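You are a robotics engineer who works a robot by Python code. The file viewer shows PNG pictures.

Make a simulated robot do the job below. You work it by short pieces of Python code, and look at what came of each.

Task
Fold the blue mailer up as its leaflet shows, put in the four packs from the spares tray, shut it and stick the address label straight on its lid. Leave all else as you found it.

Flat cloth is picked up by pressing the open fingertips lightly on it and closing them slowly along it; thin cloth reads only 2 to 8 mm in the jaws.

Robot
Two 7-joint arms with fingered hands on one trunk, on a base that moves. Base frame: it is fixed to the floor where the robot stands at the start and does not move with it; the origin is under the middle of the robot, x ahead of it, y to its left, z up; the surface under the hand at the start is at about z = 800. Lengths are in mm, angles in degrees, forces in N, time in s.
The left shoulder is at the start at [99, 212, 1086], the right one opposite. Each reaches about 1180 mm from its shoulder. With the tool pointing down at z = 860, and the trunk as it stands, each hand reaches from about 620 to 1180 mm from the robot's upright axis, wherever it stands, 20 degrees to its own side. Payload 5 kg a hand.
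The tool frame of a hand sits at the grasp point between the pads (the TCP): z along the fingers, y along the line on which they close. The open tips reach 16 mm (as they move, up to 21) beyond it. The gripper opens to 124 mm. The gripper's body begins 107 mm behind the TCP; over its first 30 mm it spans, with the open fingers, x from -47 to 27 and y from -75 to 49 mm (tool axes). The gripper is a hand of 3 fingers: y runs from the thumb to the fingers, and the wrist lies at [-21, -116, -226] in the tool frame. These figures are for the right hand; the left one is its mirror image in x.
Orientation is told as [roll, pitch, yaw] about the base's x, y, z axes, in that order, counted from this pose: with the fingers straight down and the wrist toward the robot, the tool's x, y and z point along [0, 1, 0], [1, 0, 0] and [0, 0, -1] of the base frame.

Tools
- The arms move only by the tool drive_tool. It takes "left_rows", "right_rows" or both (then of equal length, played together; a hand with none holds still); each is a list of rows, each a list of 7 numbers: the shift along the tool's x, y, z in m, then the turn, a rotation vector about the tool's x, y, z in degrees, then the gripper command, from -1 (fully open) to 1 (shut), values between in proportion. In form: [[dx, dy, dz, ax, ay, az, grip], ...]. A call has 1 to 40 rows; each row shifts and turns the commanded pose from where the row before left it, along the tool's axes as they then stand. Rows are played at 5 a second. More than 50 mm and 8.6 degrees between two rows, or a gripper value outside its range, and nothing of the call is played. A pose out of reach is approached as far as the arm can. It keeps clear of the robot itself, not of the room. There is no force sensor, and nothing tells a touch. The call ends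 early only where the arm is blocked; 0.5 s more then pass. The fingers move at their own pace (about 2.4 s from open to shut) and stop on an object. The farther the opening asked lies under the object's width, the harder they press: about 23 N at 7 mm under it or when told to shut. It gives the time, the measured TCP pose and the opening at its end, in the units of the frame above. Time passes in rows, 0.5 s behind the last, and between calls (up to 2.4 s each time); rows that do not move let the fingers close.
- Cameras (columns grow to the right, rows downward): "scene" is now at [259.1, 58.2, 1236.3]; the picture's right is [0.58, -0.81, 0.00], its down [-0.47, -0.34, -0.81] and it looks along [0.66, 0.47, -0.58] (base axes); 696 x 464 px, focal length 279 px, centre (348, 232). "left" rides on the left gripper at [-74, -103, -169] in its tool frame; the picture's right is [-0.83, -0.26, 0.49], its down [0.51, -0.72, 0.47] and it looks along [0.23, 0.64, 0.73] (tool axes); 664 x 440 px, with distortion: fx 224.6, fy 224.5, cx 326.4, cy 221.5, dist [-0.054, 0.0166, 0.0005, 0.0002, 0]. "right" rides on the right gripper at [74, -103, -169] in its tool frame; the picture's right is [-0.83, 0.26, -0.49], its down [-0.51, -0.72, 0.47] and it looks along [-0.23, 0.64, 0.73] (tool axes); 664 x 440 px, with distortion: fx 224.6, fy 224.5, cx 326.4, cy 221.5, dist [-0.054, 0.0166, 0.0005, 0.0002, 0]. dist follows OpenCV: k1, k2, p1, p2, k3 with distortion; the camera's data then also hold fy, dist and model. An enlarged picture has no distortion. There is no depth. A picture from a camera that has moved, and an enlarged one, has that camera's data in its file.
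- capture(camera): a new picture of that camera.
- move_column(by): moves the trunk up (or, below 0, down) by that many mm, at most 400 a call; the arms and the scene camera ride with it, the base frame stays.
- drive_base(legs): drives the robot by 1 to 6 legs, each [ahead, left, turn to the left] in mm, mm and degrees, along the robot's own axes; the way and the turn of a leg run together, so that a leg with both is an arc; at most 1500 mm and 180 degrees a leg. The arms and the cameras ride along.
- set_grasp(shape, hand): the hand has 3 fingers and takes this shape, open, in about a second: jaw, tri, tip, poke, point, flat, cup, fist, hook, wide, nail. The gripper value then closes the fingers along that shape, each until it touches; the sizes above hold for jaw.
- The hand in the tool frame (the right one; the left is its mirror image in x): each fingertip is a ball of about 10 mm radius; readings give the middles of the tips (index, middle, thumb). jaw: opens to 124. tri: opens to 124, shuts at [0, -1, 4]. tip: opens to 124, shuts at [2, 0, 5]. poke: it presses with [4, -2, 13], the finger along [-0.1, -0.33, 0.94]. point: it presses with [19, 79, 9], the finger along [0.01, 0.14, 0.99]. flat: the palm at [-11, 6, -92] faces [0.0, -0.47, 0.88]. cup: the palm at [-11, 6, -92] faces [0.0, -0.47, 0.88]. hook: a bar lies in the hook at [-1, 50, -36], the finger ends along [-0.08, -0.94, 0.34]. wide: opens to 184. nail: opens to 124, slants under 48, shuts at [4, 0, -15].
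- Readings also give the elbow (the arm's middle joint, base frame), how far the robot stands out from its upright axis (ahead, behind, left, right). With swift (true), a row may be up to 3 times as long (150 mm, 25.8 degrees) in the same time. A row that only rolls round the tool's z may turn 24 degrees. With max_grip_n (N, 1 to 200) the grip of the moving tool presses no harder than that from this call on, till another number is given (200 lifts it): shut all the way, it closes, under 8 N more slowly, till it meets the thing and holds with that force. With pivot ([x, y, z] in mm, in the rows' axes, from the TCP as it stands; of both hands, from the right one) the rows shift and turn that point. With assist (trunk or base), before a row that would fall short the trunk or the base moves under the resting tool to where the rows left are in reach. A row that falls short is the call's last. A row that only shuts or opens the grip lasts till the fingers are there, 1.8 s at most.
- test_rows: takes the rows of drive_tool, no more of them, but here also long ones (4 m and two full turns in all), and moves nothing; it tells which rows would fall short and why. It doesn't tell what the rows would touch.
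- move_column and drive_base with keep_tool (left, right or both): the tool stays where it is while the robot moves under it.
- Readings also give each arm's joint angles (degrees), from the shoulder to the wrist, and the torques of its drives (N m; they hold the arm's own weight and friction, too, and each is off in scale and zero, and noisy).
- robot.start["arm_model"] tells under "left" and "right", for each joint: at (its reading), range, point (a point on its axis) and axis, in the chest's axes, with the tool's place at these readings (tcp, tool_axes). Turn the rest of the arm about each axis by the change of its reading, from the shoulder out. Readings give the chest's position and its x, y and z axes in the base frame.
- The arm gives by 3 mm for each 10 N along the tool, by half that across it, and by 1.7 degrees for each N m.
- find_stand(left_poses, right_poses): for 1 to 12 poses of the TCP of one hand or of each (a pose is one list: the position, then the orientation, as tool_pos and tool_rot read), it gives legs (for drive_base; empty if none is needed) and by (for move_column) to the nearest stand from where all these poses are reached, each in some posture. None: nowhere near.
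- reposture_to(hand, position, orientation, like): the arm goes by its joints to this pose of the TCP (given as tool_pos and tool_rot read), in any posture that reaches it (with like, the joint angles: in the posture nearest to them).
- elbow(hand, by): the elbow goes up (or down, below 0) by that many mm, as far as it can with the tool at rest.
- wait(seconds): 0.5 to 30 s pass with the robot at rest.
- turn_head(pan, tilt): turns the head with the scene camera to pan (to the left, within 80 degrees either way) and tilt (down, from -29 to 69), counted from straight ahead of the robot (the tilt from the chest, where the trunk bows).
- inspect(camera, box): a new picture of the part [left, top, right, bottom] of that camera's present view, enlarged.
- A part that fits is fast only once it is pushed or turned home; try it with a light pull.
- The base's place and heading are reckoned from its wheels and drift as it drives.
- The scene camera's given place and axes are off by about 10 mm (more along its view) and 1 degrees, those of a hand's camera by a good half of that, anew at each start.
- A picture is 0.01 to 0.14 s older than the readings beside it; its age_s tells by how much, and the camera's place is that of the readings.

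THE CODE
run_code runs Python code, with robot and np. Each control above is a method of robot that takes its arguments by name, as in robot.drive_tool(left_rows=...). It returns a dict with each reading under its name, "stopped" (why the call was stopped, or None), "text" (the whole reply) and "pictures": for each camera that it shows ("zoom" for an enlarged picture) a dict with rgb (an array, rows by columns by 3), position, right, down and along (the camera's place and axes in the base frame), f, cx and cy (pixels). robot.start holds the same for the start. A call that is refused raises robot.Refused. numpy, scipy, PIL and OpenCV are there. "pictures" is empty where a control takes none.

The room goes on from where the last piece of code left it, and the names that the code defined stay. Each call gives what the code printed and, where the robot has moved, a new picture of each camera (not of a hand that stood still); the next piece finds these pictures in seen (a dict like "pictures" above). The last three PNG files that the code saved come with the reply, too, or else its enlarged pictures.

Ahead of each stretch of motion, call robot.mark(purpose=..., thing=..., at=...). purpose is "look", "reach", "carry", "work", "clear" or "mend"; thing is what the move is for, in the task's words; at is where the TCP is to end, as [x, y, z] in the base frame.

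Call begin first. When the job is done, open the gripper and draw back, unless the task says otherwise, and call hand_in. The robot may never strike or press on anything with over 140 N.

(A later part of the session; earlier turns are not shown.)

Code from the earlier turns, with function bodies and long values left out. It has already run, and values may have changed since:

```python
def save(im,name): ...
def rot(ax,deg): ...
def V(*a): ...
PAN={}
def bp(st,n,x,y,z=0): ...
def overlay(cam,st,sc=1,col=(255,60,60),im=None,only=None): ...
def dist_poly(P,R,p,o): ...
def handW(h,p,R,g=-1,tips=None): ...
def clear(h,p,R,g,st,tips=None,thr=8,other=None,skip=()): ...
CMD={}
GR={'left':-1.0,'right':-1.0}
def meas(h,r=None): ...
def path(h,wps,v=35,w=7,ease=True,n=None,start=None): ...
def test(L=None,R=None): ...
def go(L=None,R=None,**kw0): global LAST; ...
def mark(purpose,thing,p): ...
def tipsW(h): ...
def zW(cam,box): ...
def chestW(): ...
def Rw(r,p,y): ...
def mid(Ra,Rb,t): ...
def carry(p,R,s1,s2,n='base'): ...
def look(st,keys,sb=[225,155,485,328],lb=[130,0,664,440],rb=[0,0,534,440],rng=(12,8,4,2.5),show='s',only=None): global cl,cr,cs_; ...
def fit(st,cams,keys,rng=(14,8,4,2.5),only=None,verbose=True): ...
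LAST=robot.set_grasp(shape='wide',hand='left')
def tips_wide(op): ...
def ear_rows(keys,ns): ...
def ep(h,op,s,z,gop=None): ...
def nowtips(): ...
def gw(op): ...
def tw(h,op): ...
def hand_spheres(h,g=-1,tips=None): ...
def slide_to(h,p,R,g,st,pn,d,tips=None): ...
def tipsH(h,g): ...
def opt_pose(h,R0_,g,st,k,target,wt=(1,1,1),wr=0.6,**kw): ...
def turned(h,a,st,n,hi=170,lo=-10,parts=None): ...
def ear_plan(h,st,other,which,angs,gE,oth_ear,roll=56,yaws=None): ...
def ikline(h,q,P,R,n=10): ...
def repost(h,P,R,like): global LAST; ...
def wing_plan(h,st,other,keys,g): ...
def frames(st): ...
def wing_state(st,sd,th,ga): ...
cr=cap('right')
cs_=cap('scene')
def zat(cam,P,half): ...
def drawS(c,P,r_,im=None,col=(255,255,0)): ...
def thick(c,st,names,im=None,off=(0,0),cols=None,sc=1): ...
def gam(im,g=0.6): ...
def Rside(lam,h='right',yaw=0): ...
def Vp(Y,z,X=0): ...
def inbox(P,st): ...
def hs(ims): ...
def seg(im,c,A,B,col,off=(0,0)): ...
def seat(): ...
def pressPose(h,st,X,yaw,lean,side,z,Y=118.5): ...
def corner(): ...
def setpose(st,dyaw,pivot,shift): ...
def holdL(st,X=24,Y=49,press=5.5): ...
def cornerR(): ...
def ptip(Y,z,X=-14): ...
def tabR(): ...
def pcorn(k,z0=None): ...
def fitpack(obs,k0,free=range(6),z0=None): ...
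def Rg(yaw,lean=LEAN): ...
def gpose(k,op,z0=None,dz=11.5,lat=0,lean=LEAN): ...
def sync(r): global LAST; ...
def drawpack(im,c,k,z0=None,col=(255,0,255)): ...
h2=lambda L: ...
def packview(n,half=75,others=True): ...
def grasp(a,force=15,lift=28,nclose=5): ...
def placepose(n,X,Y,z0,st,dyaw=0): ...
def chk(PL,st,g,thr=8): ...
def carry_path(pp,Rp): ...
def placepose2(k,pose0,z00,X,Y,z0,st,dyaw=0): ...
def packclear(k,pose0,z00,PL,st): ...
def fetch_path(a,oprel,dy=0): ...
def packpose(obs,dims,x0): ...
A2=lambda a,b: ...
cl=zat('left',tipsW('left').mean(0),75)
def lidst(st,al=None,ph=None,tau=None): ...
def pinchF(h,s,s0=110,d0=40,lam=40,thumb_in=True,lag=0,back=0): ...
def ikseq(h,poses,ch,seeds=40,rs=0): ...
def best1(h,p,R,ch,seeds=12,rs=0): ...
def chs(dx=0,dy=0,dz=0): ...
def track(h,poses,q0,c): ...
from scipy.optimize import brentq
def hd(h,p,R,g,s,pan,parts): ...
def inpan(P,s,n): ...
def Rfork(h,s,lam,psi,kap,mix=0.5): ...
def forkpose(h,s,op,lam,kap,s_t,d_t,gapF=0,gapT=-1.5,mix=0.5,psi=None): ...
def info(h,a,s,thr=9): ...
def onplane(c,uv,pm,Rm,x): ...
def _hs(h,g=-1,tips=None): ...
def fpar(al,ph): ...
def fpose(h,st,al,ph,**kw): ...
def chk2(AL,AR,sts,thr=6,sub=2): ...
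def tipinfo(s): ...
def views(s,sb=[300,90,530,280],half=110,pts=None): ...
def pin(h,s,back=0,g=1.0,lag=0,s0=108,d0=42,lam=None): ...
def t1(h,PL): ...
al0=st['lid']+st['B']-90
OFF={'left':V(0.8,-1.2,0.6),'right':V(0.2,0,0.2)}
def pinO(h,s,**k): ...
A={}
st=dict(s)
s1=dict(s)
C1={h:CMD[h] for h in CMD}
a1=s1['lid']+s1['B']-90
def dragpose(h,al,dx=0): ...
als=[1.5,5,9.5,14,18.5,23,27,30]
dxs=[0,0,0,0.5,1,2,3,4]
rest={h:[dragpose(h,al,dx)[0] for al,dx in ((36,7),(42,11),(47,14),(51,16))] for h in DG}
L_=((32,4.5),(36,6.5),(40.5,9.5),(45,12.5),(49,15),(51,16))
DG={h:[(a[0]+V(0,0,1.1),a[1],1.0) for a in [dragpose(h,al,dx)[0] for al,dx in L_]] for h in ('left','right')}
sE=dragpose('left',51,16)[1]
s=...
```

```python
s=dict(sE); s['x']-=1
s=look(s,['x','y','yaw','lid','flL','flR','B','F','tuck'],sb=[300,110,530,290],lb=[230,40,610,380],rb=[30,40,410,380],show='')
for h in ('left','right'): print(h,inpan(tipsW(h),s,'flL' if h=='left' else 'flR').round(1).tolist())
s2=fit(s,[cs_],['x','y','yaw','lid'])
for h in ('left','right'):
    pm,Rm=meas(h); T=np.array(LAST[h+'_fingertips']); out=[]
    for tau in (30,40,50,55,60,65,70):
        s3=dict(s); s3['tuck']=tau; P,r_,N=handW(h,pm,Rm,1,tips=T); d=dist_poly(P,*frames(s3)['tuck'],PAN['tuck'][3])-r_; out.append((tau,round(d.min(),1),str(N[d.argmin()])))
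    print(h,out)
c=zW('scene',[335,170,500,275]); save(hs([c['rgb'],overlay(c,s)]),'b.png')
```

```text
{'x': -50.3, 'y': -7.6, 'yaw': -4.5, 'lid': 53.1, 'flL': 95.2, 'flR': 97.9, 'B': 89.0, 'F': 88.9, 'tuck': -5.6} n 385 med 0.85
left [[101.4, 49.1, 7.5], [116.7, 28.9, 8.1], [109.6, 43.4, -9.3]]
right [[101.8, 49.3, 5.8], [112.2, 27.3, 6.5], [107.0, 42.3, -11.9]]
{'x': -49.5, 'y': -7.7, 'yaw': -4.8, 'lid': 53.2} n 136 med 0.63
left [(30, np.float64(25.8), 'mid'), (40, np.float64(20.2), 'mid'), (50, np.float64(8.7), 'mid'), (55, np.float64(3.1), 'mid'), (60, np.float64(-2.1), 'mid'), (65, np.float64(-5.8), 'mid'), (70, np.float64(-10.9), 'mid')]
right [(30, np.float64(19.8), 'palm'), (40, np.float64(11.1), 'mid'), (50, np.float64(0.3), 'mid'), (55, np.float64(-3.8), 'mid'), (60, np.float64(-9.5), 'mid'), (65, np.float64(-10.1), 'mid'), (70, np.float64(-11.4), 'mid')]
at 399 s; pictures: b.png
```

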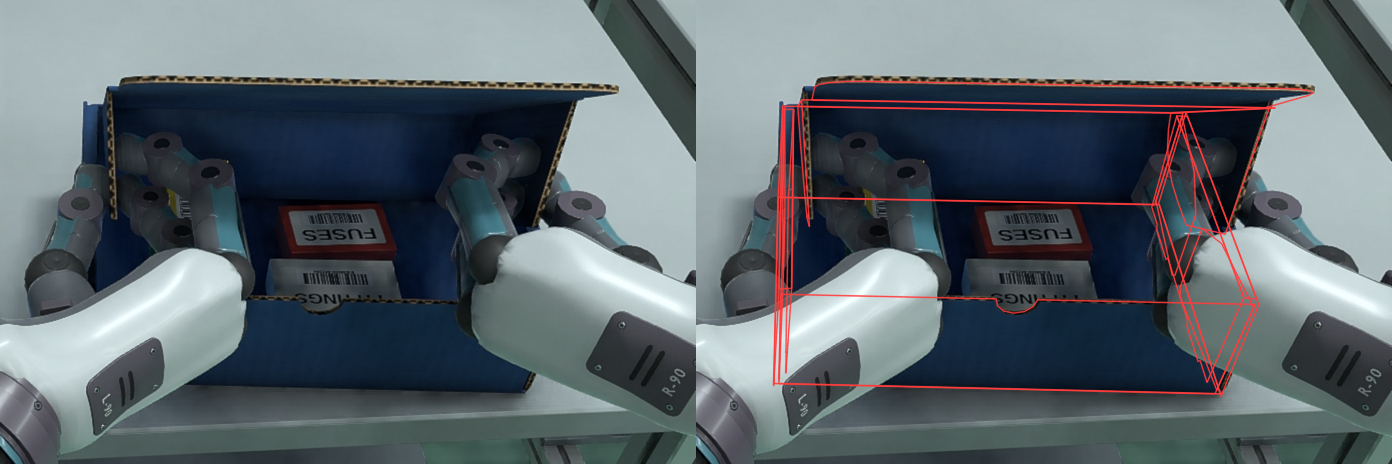

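```python
st=dict(s); st.update(x=-49.8,y=-7.7,yaw=-4.6,lid=52.8,tuck=-2,pit=0,flL=95,flR=89.5); aN=st['lid']+st['B']-90
gC=gw(4)
def Rpush(h,s,lam,dyaw=0,kap=0):
    sg=1 if h=='left' else -1
    return rot('z',s['yaw'])@rot('y',-lam)@rot('x',-sg*kap)@Rw(0,0,-sg*(90+dyaw))
def tpose(h,s,R,r,Y,pan='tuck',gap=-0.5,g=None):
    g=gC if g is None else g; T=tipsH(h,g); Rf,pf=frames(s)[pan]; x0=305 if pan=='tuck' else 151.2
    p0=Rf@V(x0+r,Y,0)+pf-R@T[1]; parts=['idx','idxtip','mid','midtip','thb','thbtip','palm']; lo=-60
    for dl in np.arange(-60,0,2.0):
        if hd(h,p0+Rf[:,2]*dl,R,g,s,pan,parts)[0]<gap: break
        lo=dl
    dl=brentq(lambda x:hd(h,p0+Rf[:,2]*x,R,g,s,pan,parts)[0]-gap,lo,lo+2.0); p=p0+Rf[:,2]*dl
    return (p,R,g),dl,hd(h,p,R,g,s,pan,parts)
for dy,kap in ((0,0),(15,0),(15,8)):
  print('---',dy,kap)
  for al,tau,lam,r in [(aN,-2,10,36),(aN,15,10,40),(aN,30,10,47),(aN,42,11,54),(aN,52,12,56),(55,70,20,54),(58,88,27,52),(61,101,33,50),(69,101,38,49)]:
    s_=lidst(st,al,None,tau); a,dl,c=tpose('right',s_,Rpush('right',s_,lam,dy,kap),r,0)
    print(round(al),tau,a[0].round(),round(dl,1),c[1],inpan(c[2],s_,'tuck').round(),clear('right',*a,s_,thr=10,skip=('tuck',),other=handW('left',*CMD['left'],1) if tau<55 else None))
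```

```text
--- 0 0
52 -2 [-117.  -14. 1019.] -29.0 idxtip [ 53.   0. -10.] []
52 15 [-136.  -13. 1011.] -23.3 idxtip [ 61.   0. -10.] []
52 30 [-152.  -11.  997.] -16.2 idxtip [71.  0. -9.] []
52 42 [-163.  -11.  981.] -10.5 midtip [ 54.   0. -10.] []
52 52 [-165.  -10.  970.] -10.5 midtip [ 56.   0. -10.] []
55 70 [-164.  -11.  942.] -10.5 midtip [ 54.   0. -10.] []
58 88 [-155.  -11.  918.] -10.4 midtip [ 52.   0. -10.] []
61 101 [-147.  -12.  902.] -10.4 midtip [ 50.   0. -10.] []
69 101 [-149.  -12.  879.] -10.4 midtip [ 49.   0. -10.] ['mid-F:0.8']
--- 15 0
52 -2 [-114.  -18. 1019.] -28.4 idxtip [ 52.  -6. -10.] []
52 15 [-133.  -17. 1011.] -22.8 idxtip [ 61.  -6. -10.] []
52 30 [-149.  -16.  997.] -16.3 idxtip [ 70.  -6. -10.] []
52 42 [-159.  -15.  981.] -10.4 midtip [ 54.   0. -10.] []
52 52 [-162.  -14.  971.] -10.5 midtip [ 56.   0. -10.] []
55 70 [-160.  -15.  943.] -10.5 midtip [ 54.   0. -10.] []
58 88 [-152.  -15.  920.] -10.4 midtip [ 52.   0. -10.] []
61 101 [-144.  -16.  904.] -10.4 midtip [ 50.   0. -10.] []
69 101 [-146.  -16.  882.] -10.4 midtip [ 49.   0. -10.] ['mid-F:0.5']
--- 15 8
52 -2 [-113.  -19. 1018.] -28.9 idxtip [ 52.  -7. -10.] []
52 15 [-132.  -17. 1010.] -23.6 idxtip [ 60.  -7. -10.] []
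52 30 [-148.  -16.  996.] -17.2 idxtip [ 70.  -7. -10.] []
52 42 [-159.  -15.  982.] -13.6 thbtip [ 63. -27. -11.] []
52 52 [-162.  -15.  970.] -12.2 thbtip [ 65. -27. -11.] []
55 70 [-160.  -15.  941.] -10.5 midtip [ 54.  -0. -10.] []
58 88 [-151.  -16.  918.] -10.4 midtip [ 52.   0. -10.] []
61 101 [-143.  -17.  902.] -10.4 midtip [ 50.  -0. -10.] []
69 101 [-145.  -16.  880.] -10.4 midtip [ 49.  -0. -10.] ['thbtip-F:-2.6']
at 399 s; pictures: none, as the robot has not moved
```

```python
def tp(al,tau,lam,r,dy,gap=-0.5,s=None):
    s_=lidst(s or st,al,None,tau); return tpose('right',s_,Rpush('right',s_,lam,dy,0),r,0,gap=gap)[0]
def rplan(dy,mode=0):
    p,R=CMD['right']; g=gw(26); z=R[:,2]; y=R[:,1]
    a0=tp(aN,-2,10,36,dy,gap=7); RT=a0[1]; p1=p-y*3
    A=[(p-y*2,R,g),(p1,R,g)]
    R1=mid(R,RT,0.06); R2=mid(R,RT,0.35); R3=mid(R,RT,0.75)
    if mode>=1: R1=R1@rot('z',-6*mode); R2=R2@rot('z',-16*mode); R3=R3@rot('z',-12*mode)
    A+=path('right',[(p1-z*42,R1,g),(V(-168,-128,965),R2,gw(14)),(V(-165,-95,1035),R3,gC),(a0[0]+V(-6,-14,12),RT,gC),a0],v=26,w=7,start=(p1,R,g))
    P1=[tp(aN,tau,lam,r,dy) for tau,lam,r in ((-2,10,36),(6,10,38),(15,10,41),(24,10,44),(33,10,49),(42,11,54),(48,12,56),(52,12,56))]
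    P2=[tp(al,tau,lam,r,dy) for al,tau,lam,r in ((53,62,16,55),(54.5,74,21,53),(56,86,26,51),(58,97,31,49),(60,105,35,47),(64,105,38,46),(69,105,41,45))]
    return A,P1,P2
for dy,mode in ((0,0),(15,0),(15,1),(20,1),(20,2)):
    A_,P1,P2=rplan(dy,mode); print(dy,mode,len(A_),t1('right',A_+P1+P2))
```

```text
0 0 17 every row is in reach
15 0 17 every row is in reach
15 1 18 every row is in reach
20 1 18 every row is in reach
20 2 20 every row is in reach
at 399 s; pictures: scene
```

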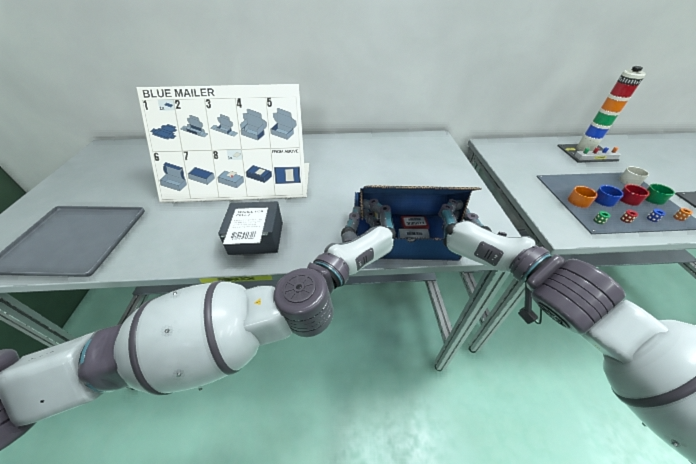

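```python
A_,P1,P2=rplan(15,1)
def chk1(h,PL,s,thr=8,sub=2,other=True,skip=()):
    oh='left' if h=='right' else 'right'; o=handW(oh,*CMD[oh],GR[oh]) if other else None
    P=[(CMD[h][0],CMD[h][1],GR[h])]+list(PL)
    for i in range(1,len(P)):
        for t in np.arange(1,sub+1)/sub:
            a=(P[i-1][0]*(1-t)+P[i][0]*t,mid(P[i-1][1],P[i][1],t),P[i][2]); c=clear(h,*a,s,thr=thr,other=o,skip=skip)
            if c: print(round(i-1+t,1),c)
chk1('right',A_,st,thr=9)
Q,E=track('right',[(a[0],a[1]) for a in A_[2::2]+P1[::3]+P2[::2]],LAST['right_joint angles'],chestW()); print(Q.round())
```

```text
0.5 ['thbtip-flR:6.7']
1.0 ['thbtip-flR:7.7']
1.5 ['thbtip-flR:8.2']
2.0 ['thbtip-flR:8.7']
2.5 ['thbtip-flR:8.0']
3.0 ['thbtip-flR:7.3']
3.5 ['thbtip-flR:6.4']
4.0 ['thbtip-flR:7.3']
10.0 ['midtip-tuck:5.8']
10.5 ['midtip-tuck:-0.5']
11.0 ['midtip-tuck:-3.3']
11.5 ['midtip-tuck:0.1']
12.0 ['midtip-tuck:5.7']
12.5 ['midtip-tuck:8.2']
14.5 ['idxtip-tuck:6.7']
15.0 ['idxtip-tuck:4.6']
15.5 ['idxtip-tuck:5.5']
18.0 ['idxtip-tuck:7.0']
[[  27.   43.   -7.  128. -138.   24.  104.]
 [  26.   49.   -5.  134. -134.   35.  105.]
 [  32.   60.   -5.  136. -120.   45.  105.]
 [  47.   63.  -10.  133. -105.   60.  105.]
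 [  65.   59.  -17.  127.  -94.   78.  109.]
 [  82.   57.  -30.  120.  -84.   86.  116.]
 [  95.   53.  -46.  110.  -78.   87.  124.]
 [ 100.   48.  -52.  104.  -77.   86.  128.]
 [  99.   48.  -53.  105.  -78.   84.  128.]
 [  97.   51.  -53.  110.  -78.   82.  130.]
 [  94.   53.  -53.  115.  -81.   79.  130.]
 [  92.   54.  -54.  117.  -85.   75.  129.]
 [  88.   57.  -54.  122.  -95.   67.  126.]
 [  84.   58.  -55.  124. -105.   60.  125.]
 [  80.   60.  -56.  127. -113.   54.  125.]]
at 399 s; pictures: none, as the robot has not moved
```

```python
p,R=CMD['right']; g=gw(26); z=R[:,2]; y=R[:,1]; a0=tp(aN,-2,10,36,15,gap=5); RT=a0[1]; p1=p-y*3
R1=mid(R,RT,0.06)@rot('z',-6); R2=mid(R,RT,0.35)@rot('z',-16); R3=mid(R,RT,0.72)@rot('z',-12)
A_=[(p-y*2,R,g),(p1,R,g)]+path('right',[(p1-z*42,R1,g),(V(-176,-132,965),R2,gw(14)),(V(-176,-112,1036),R3,gC),(a0[0]+V(-10,-30,24),mid(R3,RT,0.85),gC),a0],v=27,w=7,start=(p1,R,g))
print(len(A_)); chk1('right',A_,st,thr=9); print(t1('right',A_+P1+P2))
```

```text
18
0.5 ['thbtip-flR:6.7']
1.0 ['thbtip-flR:7.7']
1.5 ['thbtip-flR:8.2']
2.0 ['thbtip-flR:8.7']
2.5 ['thbtip-flR:7.9']
3.0 ['thbtip-flR:7.1']
3.5 ['thbtip-flR:6.3']
4.0 ['thbtip-flR:8.2']
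10.5 ['midtip-tuck:8.4']
17.5 ['idxtip-tuck:8.0']
18.0 ['idxtip-tuck:5.0']
every row is in reach
at 399 s; pictures: scene
```

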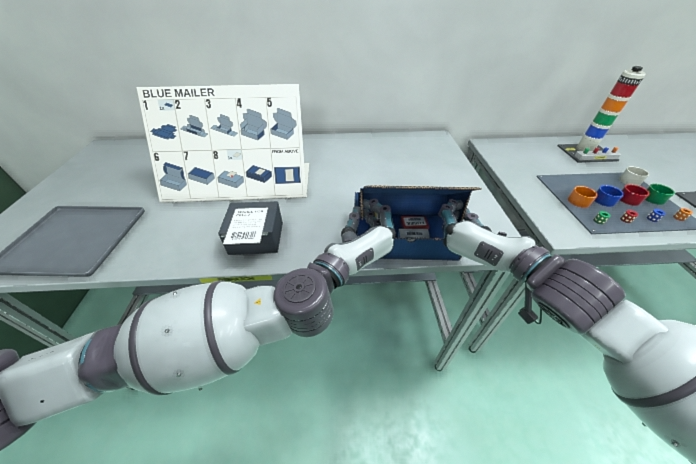

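```python
mark('reach','front tuck of the lid',a0[0])
go(R=A_)
s=look(st,['x','y','yaw','lid','flL','flR','B','tuck'],sb=[300,110,530,290],lb=[230,40,610,380],rb=[30,60,410,400],show='')
print(inpan(tipsW('left'),s,'flL').round(1).tolist(),inpan(tipsW('right'),s,'tuck').round(1).tolist())
save(hs([overlay(cl,s),overlay(cr,s)]),'a.png'); save(hs([cs_['rgb'],overlay(cs_,s)]),'b.png')
```

```text
t 402.9
right W [-110.2  -18.6 1022.1] err [ 0.3  0.  -1.6] aerr 0.2 open 5.5 tips [[9.7, 12.3, 6.0], [-16.4, 11.2, 5.3], [0.4, -12.2, 2.9]] 
   q [92.2, 42.6, -40.9, 104.7, -83.4, 92.7, 129.6] tq [54.02, 6.17, 15.27, 4.7, 0.69, -1.49, -0.26] elb [-395. -375. 1028.]
{'x': -49.0, 'y': -8.6, 'yaw': -4.7, 'lid': 50.2, 'flL': 96.8, 'flR': 89.2, 'B': 89.7, 'tuck': 1.2} n 490 med 0.78
[[99.9, 53.5, 5.0], [117.8, 32.5, 6.2], [107.6, 48.9, -11.5]] [[49.9, -5.6, -9.5], [33.7, 0.1, -29.2], [42.2, -26.8, -23.0]]
at 403 s; pictures: scene, right, a.png, b.png
```

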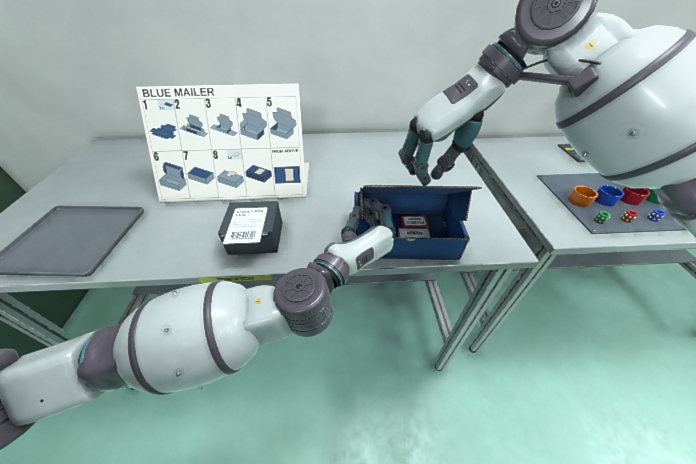

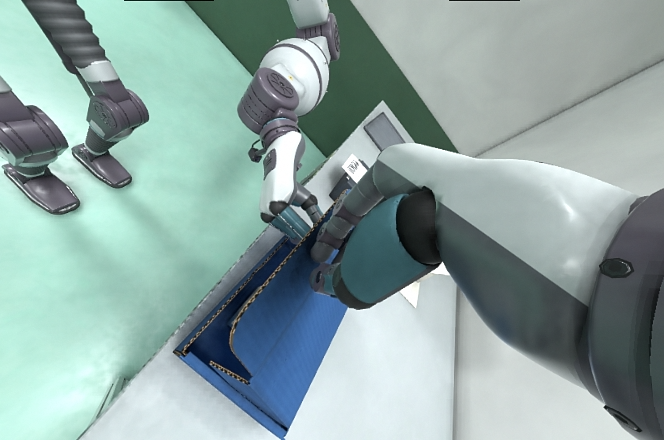

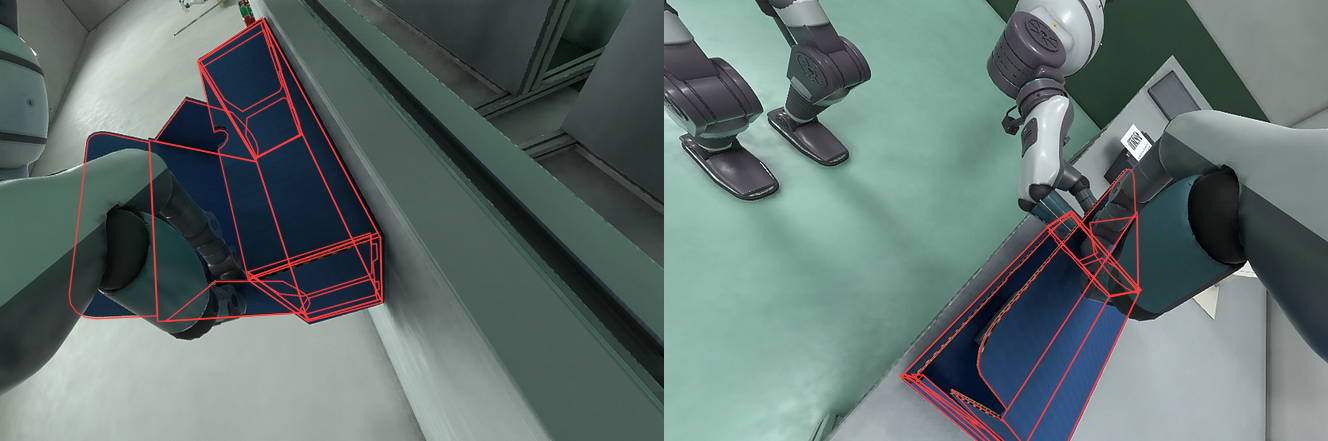

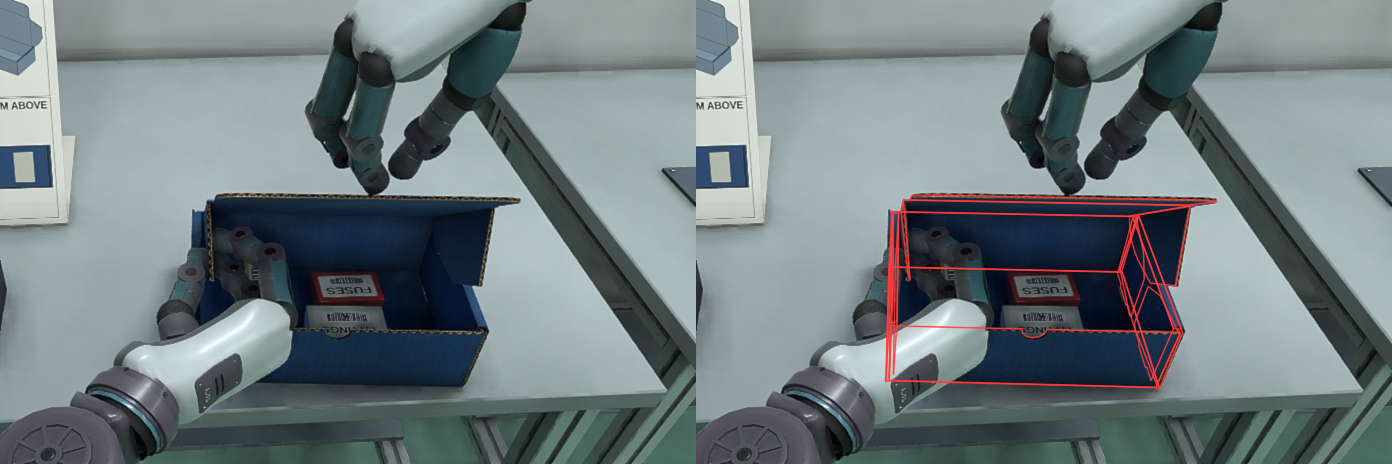

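```python
st=dict(s); st['lid']=51.0; aN=st['lid']+st['B']-90
P1=[tp(aN,tau,lam,r,15) for tau,lam,r in ((3,10,36),(9,10,38),(16,10,41),(24,10,44),(33,10,49),(42,11,54),(48,12,56),(51,12,56))]
P1=[(a[0]+V(0,0,0.6),a[1],a[2]) for a in P1]
mark('work','front tuck of the lid',P1[-1][0])
go(R=P1)
s=look(lidst(st,None,None,51),['x','y','yaw','lid','flL','flR','B','tuck'],sb=[300,110,530,290],lb=[230,40,610,380],rb=[30,60,410,400],show='')
print(inpan(tipsW('left'),s,'flL').round(1).tolist(),inpan(tipsW('right'),s,'tuck').round(1).tolist())
save(hs([overlay(cl,s),overlay(cr,s)]),'a.png'); save(hs([cs_['rgb'],overlay(cs_,s)]),'b.png')
```

```text
t 405.0
right W [-162.6  -14.6  977.5] err [-2.6  0.6  1.6] aerr 0.4 open 5.4 tips [[7.6, 11.1, 5.1], [-16.4, 11.2, 5.3], [0.4, -12.2, 2.9]] 
   q [85.2, 47.3, -40.3, 114.8, -86.0, 87.4, 131.6] tq [43.81, 9.45, 15.16, 4.17, 0.24, -0.44, -0.32] elb [-439. -406. 1006.]
{'x': -50.5, 'y': 1.4, 'yaw': -5.2, 'lid': 66.1, 'flL': 188.1, 'flR': 60.8, 'B': 72.3, 'tuck': 73.5} n 254 med 0.79
[[117.9, 13.9, -66.9], [133.8, 14.5, -52.2], [122.1, -2.3, -65.9]] [[91.4, -17.4, -51.6], [69.7, -11.1, -43.5], [78.5, -38.0, -49.2]]
at 405 s; pictures: scene, right, a.png, b.png
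```

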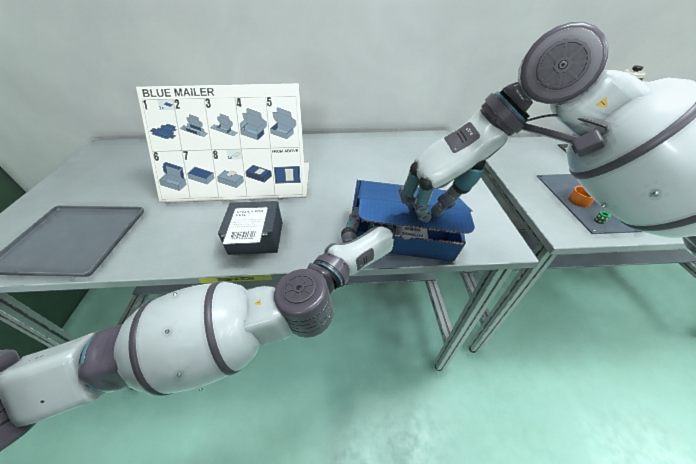

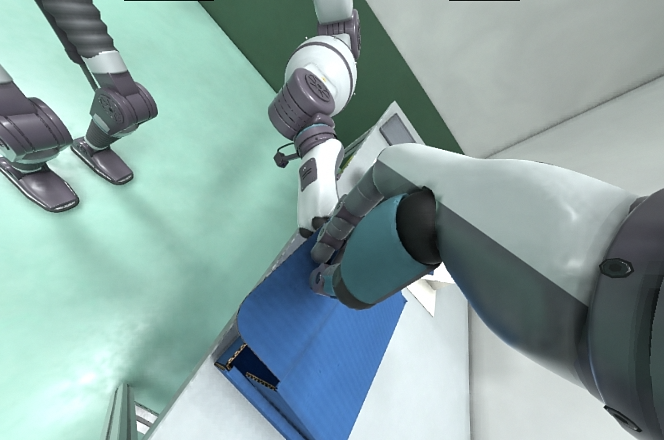

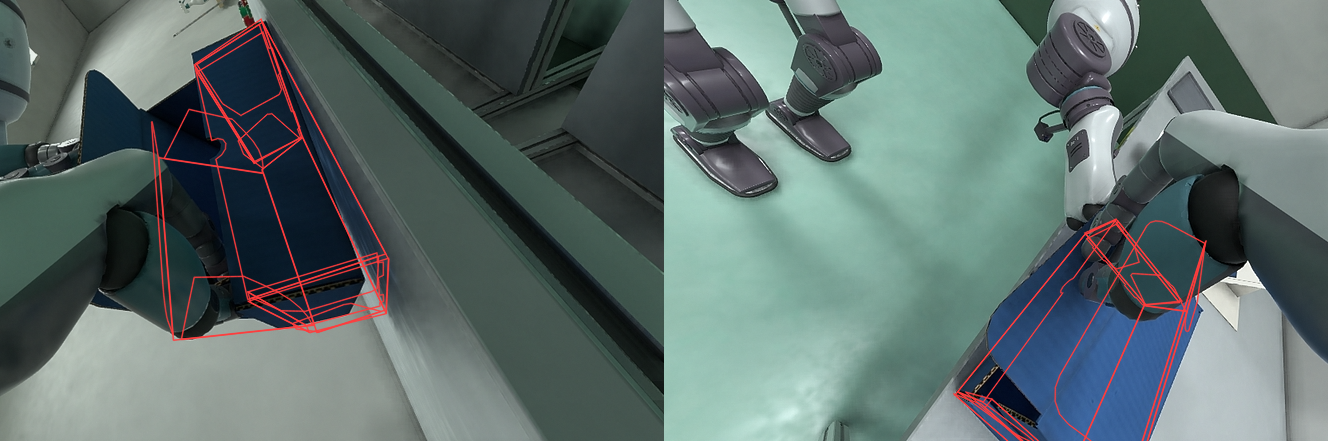

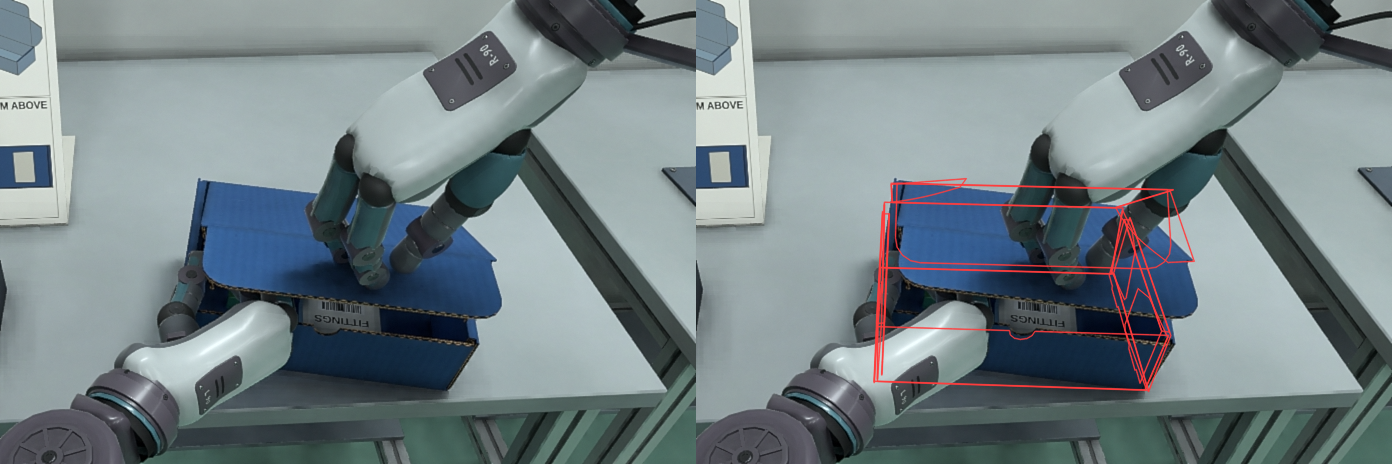

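```python
best=None
for ro,pi,dz,yw in ((4,-6,17,-6),(6,-8,22,-8),(3,-4,12,-5)):
    s=dict(st); s.update(roll=ro,pit=pi,dz=dz,yaw=yw,lid=55,tuck=30,flL=92,flR=89,x=-52,y=-5)
    s=fit(s,[cl,cs_,cr],['x','y','yaw','roll','pit','dz','lid','tuck'],rng=(20,14,10,6,4,2.5))
    print(inpan(tipsW('left'),s,'flL').round(1).tolist(),inpan(tipsW('right'),s,'tuck').round(1).tolist())
    if best is None: best=s
save(hs([overlay(cl,s),overlay(cr,s)]),'a.png'); save(hs([cs_['rgb'],overlay(cs_,s)]),'b.png')
print([bp(s,'base',a,b,-1.45).round(1).tolist() for a in (-79,79) for b in (-124,124)])
```

```text
{'x': -42.4, 'y': -2.1, 'yaw': -9.3, 'roll': 3.6, 'pit': -8.1, 'dz': 16.0, 'lid': 60.8, 'tuck': 19.9} n 460 med 0.67
[[103.3, 46.8, 16.7], [113.1, 27.7, 14.7], [108.4, 47.4, 0.8]] [[51.4, -14.2, -11.5], [29.3, -6.0, -16.2], [37.8, -33.6, -17.9]]
{'x': -42.4, 'y': -2.1, 'yaw': -9.3, 'roll': 3.6, 'pit': -8.2, 'dz': 16.1, 'lid': 60.9, 'tuck': 19.4} n 456 med 0.66
[[103.3, 46.6, 16.8], [113.0, 27.4, 14.7], [108.3, 47.2, 0.8]] [[51.1, -14.2, -11.5], [29.1, -6.0, -16.3], [37.6, -33.6, -18.0]]
{'x': -42.4, 'y': -2.1, 'yaw': -9.3, 'roll': 3.6, 'pit': -8.1, 'dz': 16.0, 'lid': 60.8, 'tuck': 19.9} n 460 med 0.67
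[[103.3, 46.8, 16.7], [113.1, 27.7, 14.7], [108.4, 47.4, 0.8]] [[51.4, -14.2, -11.5], [29.3, -6.0, -16.2], [37.8, -33.6, -17.9]]
[[-139.3, -110.8, 799.4], [-99.3, 133.4, 815.0], [14.9, -137.5, 821.6], [54.9, 106.8, 837.2]]
at 405 s; pictures: a.png, b.png
```

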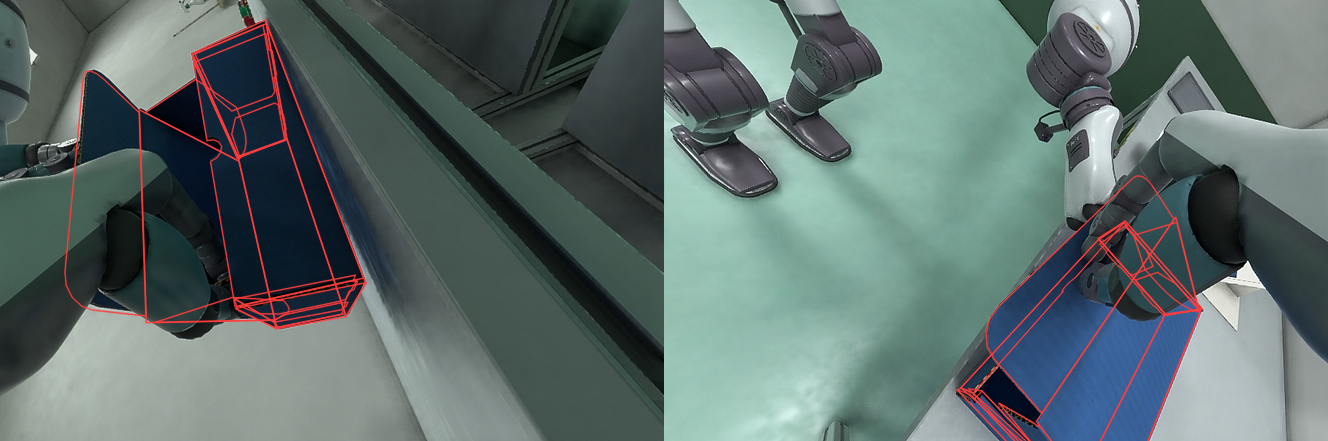

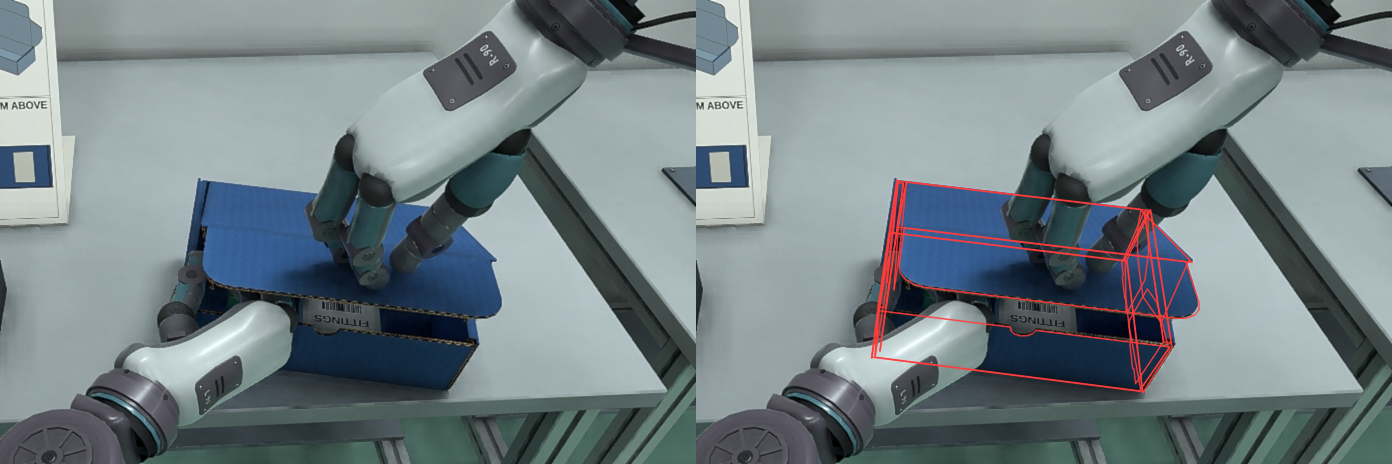

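```python
sT=dict(s); sT=fit(dict(sT,flL=104),[cl,cs_,cr],['x','y','yaw','roll','pit','dz','lid','tuck'],rng=(6,4,2.5))
def blend(a,b,t): return {k:(a.get(k,0)*(1-t)+b.get(k,0)*t) for k in set(a)|set(b)}
Tr=np.array(LAST['right_fingertips'][0]); Tr=V(8.6,11.6,5.3)
q0=inpan(CMD['right'][0]+CMD['right'][1]@Tr+V(-2.6,0.6,1.6),sT,'tuck'); print(q0)
def ipose(s,lam,r,Y,dy=15,n=-11.3,off=V(0,0,0)):
    R=Rpush('right',{'yaw':-4.7},lam,dy,0); return (bp(s,'tuck',305+r,Y,n)-R@Tr+off,R,gC)
sF=lidst(st,52.5,None,47); sF.update(roll=0,pit=0,dz=0)
PA=[];SA=[]
for t in (0.08,0.24,0.42,0.6,0.78,0.92,1.0):
    s_=blend(sT,sF,t); PA.append(ipose(s_,12+16*t,q0[0]-0.5*t,q0[1],off=V(2.0,-0.5,-1.3)*(1-0.5*t))); SA.append(s_)
for a,s_ in zip(PA,SA): print(a[0].round(1),clear('right',*a,s_,thr=6,other=handW('left',*CMD['left'],1)),clear('left',*CMD['left'],1,s_,thr=6,tips=np.array(LAST['left_fingertips']),skip=('flL',)))
print(CMD['right'][0]); print(t1('right',PA))
```

```text
{'x': -42.5, 'y': -1.9, 'yaw': -9.2, 'roll': 3.6, 'pit': -8.3, 'dz': 16.1, 'lid': 60.9, 'tuck': 19.1} n 470 med 0.65
[ 51.9  -14.15 -11.03]
[-159.2  -16.2  977.2] ['idxtip-tuck:-0.2'] ['thb-F:0.8', 'thb-eFL:3.1', 'thb-oL:0.1', 'thb-sL:0.1', 'thb-iL:0.8']
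[-156.1  -18.   978.6] ['idxtip-tuck:-0.2'] ['thb-F:2.9', 'thb-eFL:5.0', 'thb-oL:2.1', 'thb-sL:2.1', 'thb-iL:3.2']
[-152.3  -19.9  979.8] ['idxtip-tuck:-0.1'] ['thb-F:5.1', 'thb-oL:4.5', 'thb-sL:4.5']
[-148.1  -21.6  980.8] ['idxtip-tuck:-0.1'] []
[-143.6  -23.2  981.5] ['idxtip-tuck:0.0'] []
[-139.8  -24.2  981.8] ['idxtip-tuck:0.1'] []
[-137.6  -24.7  981.8] ['idxtip-tuck:0.1'] []
[-160.03  -15.26  975.92]
every row is in reach
at 405 s; pictures: scene
```

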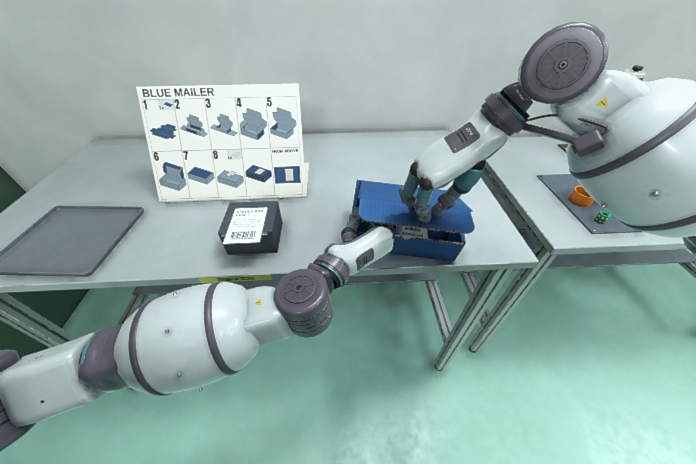

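```python
mark('mend','front tuck of the lid',PA[-1][0])
go(R=PA)
def look3(s,keys,rng=(16,12,8,4,2.5),sb=[320,130,520,280],lb=[230,40,610,380],rb=[30,60,410,400]):
    s=look(s,keys,sb=sb,lb=lb,rb=rb,show='',rng=rng)
    save(hs([overlay(cl,s),overlay(cr,s)]),'a.png'); save(hs([cs_['rgb'],overlay(cs_,s)]),'b.png'); return s
s=look3(blend(sT,sF,0.85),['x','y','yaw','roll','pit','dz','lid','tuck'])
print(inpan(tipsW('left'),s,'flL').round(1).tolist(),inpan(tipsW('right'),s,'tuck').round(1).tolist())
```

```text
t 407.0
right W [-139.8  -24.2  984.7] err [-2.2  0.5  2.9] aerr 0.2 open 6.0 tips [[8.3, 10.2, 3.9], [-16.4, 11.2, 5.3], [0.4, -12.2, 2.9]] 
   q [82.2, 50.7, -38.5, 121.2, -96.3, 79.4, 126.0] tq [40.61, 11.3, 11.81, 2.38, -0.35, -0.62, -0.18] elb [-467. -426. 1004.]
{'x': -44.1, 'y': 1.3, 'yaw': -6.8, 'roll': 3.3, 'pit': -1.9, 'dz': 7.9, 'lid': 60.3, 'tuck': 24.1} n 503 med 0.79
[[107.1, 45.6, 15.0], [117.0, 27.0, 13.6], [111.2, 45.2, -3.3]] [[42.0, -19.7, -15.6], [21.5, -11.0, -26.5], [30.5, -38.4, -24.7]]
at 407 s; pictures: scene, right, a.png, b.png
```

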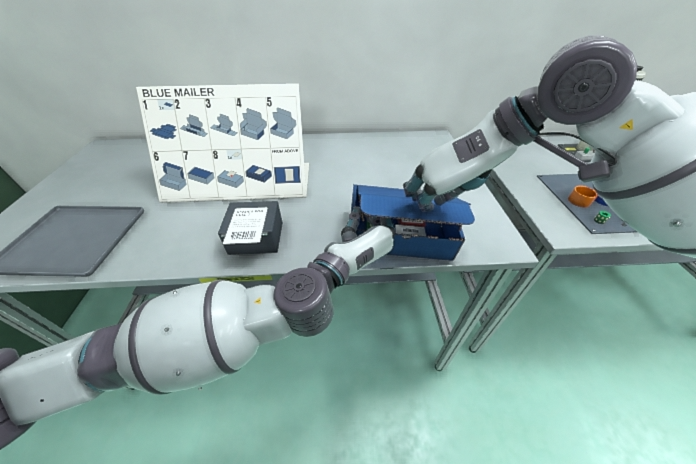

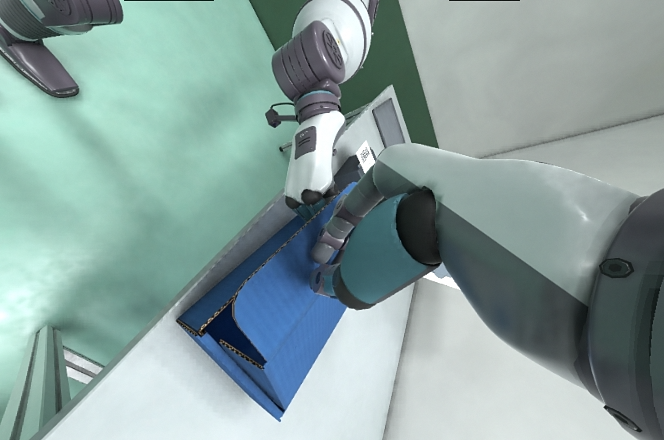

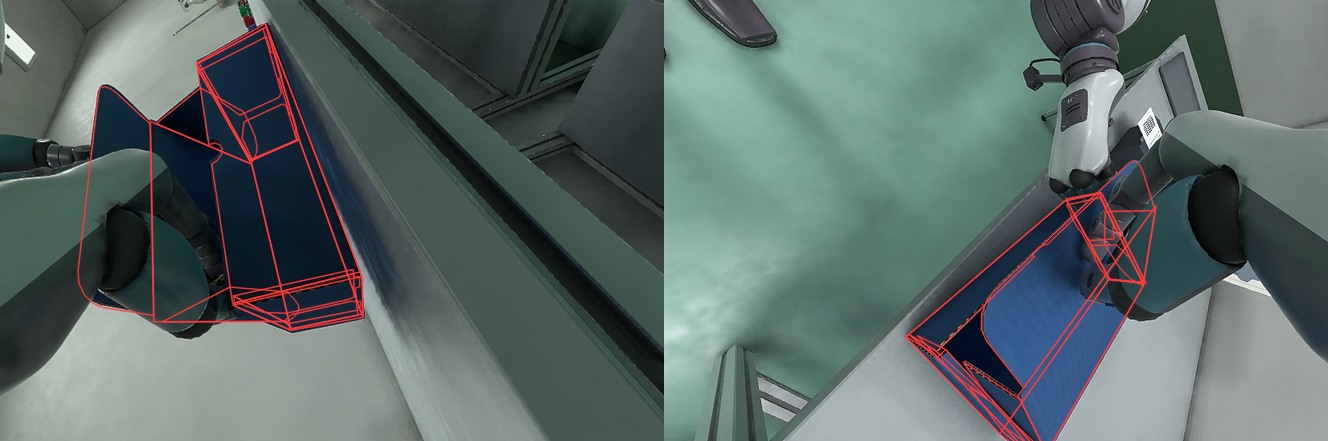

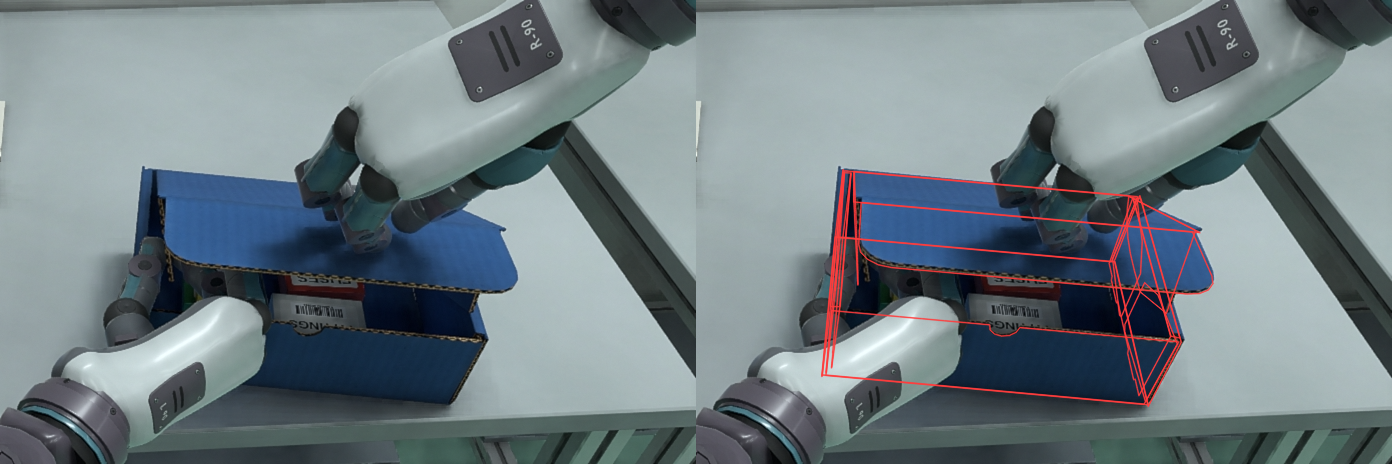

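```python
sT=dict(s); gT=gw(24); Tt=tipsH('right',gT)[2]
def thpose(s,lam,r,Y,n=-11.2,kap=30,dy=0,off=V(0,0,0),yaw=None):
    R=Rpush('right',{'yaw':st['yaw'] if yaw is None else yaw},lam,dy,kap); return (bp(s,'tuck',305+r,Y,n)-R@Tt+off,R,gT)
sH=lidst(st,51,None,7); sH.update(roll=0,pit=0,dz=0)
aH=thpose(sH,14,60,55,n=-19); p,R=CMD['right']
A_=path('right',[(p+V(1,0,22),R,gC),(p+V(2,30,44),mid(R,aH[1],0.45),gT),aH],v=20,w=6)
print(len(A_),aH[0]); chk1('right',A_,sH,thr=8)
ph1=[thpose(lidst(sH,51,None,t),14+0.2*(t-7),60-(t-7)*0.135,55) for t in (7,20,35,50)]
ph2=[thpose(lidst(sH,a,None,t),l,r,55) for a,t,l,r in ((52,70,32,52),(54,88,40,50.5),(57,104,47,49),(67.5,104,54,48))]
for a,s_ in zip(ph1+ph2,[lidst(sH,51,None,t) for t in (7,20,35,50)]+[lidst(sH,a,None,t) for a,t in ((52,70),(54,88),(57,104),(67.5,104))]):
    P,r_,N=handW('right',*a); k=~np.isin(N,['thb','thbtip']); d=dist_poly(P[k],*frames(s_)['tuck'],PAN['tuck'][3])-r_[k]
    print(a[0].round(),round(d.min(),1),N[k][d.argmin()],clear('right',*a,s_,thr=25 if s_['tuck']<55 else 8,other=handW('left',*CMD['left'],1) if s_['tuck']<55 else None))
print(t1('right',A_+ph1+ph2))
```

```text
10 [-127.45   70.4  1034.53]
0.5 ['thb-tuck:-12.3']
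1.0 ['thb-tuck:-12.7']
1.5 ['thb-tuck:-11.2']
2.0 ['thbtip-tuck:-7.2']
2.5 ['idx-tuck:-7.8']
3.0 ['idxtip-tuck:-10.9']
3.5 ['idxtip-tuck:-8.3']
4.0 ['idxtip-tuck:-4.8']
4.5 ['idxtip-tuck:-1.6']
5.0 ['idxtip-tuck:1.4']
5.5 ['idxtip-tuck:4.2']
6.0 ['thbtip-tuck:6.7']
6.5 ['thbtip-tuck:7.2']
7.0 ['thbtip-tuck:7.7']
7.5 ['thbtip-tuck:7.9']
9.5 ['thbtip-tuck:8.0']
10.0 ['thbtip-tuck:7.9']
[-132.   71. 1028.] 14.2 idxtip ['thbtip-tuck:0.1']
[-139.   71. 1016.] 15.4 idxtip ['thbtip-tuck:0.1']
[-143.   72. 1001.] 17.1 idxtip ['thbtip-tuck:0.1']
[-144.   72.  987.] 19.2 idxtip ['thbtip-tuck:0.0', 'thbtip-otherhand:17.6']
[-142.   72.  965.] 20.5 midtip ['thbtip-tuck:0.1']
[-137.   71.  944.] 16.7 midtip ['thbtip-tuck:0.0']
[-129.   71.  927.] 12.3 midtip ['thbtip-tuck:0.0']
[-135.   71.  898.] 10.8 midtip ['thbtip-F:1.6', 'thbtip-tuck:0.0']
every row is in reach
at 407 s; pictures: scene
```

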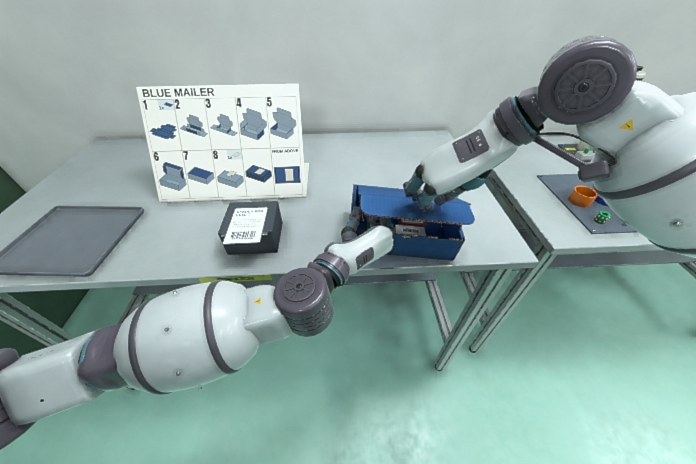

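```python
A_=path('right',[(p+V(3,0,28),R,gC),(p+V(5,14,52),mid(R,aH[1],0.2),gw(12)),(p+V(8,55,60),mid(R,aH[1],0.7),gT),aH],v=22,w=6)
mark('mend','front tuck of the lid',aH[0])
go(R=A_)
s0_=dict(sT); s0_.update(tuck=6,roll=2,dz=4,pit=-1,lid=57)
s=look3(s0_,['x','y','yaw','roll','pit','dz','lid','tuck'],rng=(20,14,10,6,4,2.5))
print(inpan(tipsW('left'),s,'flL').round(1).tolist(),inpan(tipsW('right'),s,'tuck').round(1).tolist())
```

```text
t 409.4
right W [-126.6   70.4 1034.5] err [ 0.9  0.  -0. ] aerr 0.4 open 23.1 tips [[8.8, 21.6, 5.0], [-16.0, 20.8, 5.1], [-0.3, -23.1, 4.2]] 
   q [75.1, 41.8, -29.2, 113.0, -78.2, 65.8, 132.5] tq [47.82, 11.1, 13.89, 8.71, 0.78, -2.95, -0.13] elb [-452. -374.  942.]
{'x': -48.7, 'y': -6.7, 'yaw': -5.0, 'roll': -0.1, 'pit': -0.5, 'dz': -2.0, 'lid': 50.2, 'tuck': 11.2} n 450 med 0.83
[[105.2, 50.3, 7.2], [116.1, 32.6, 8.0], [109.8, 46.5, -9.9]] [[79.1, 90.9, -32.0], [60.4, 90.3, -48.3], [57.8, 51.7, -22.3]]
at 409 s; pictures: scene, right, a.png, b.png
```

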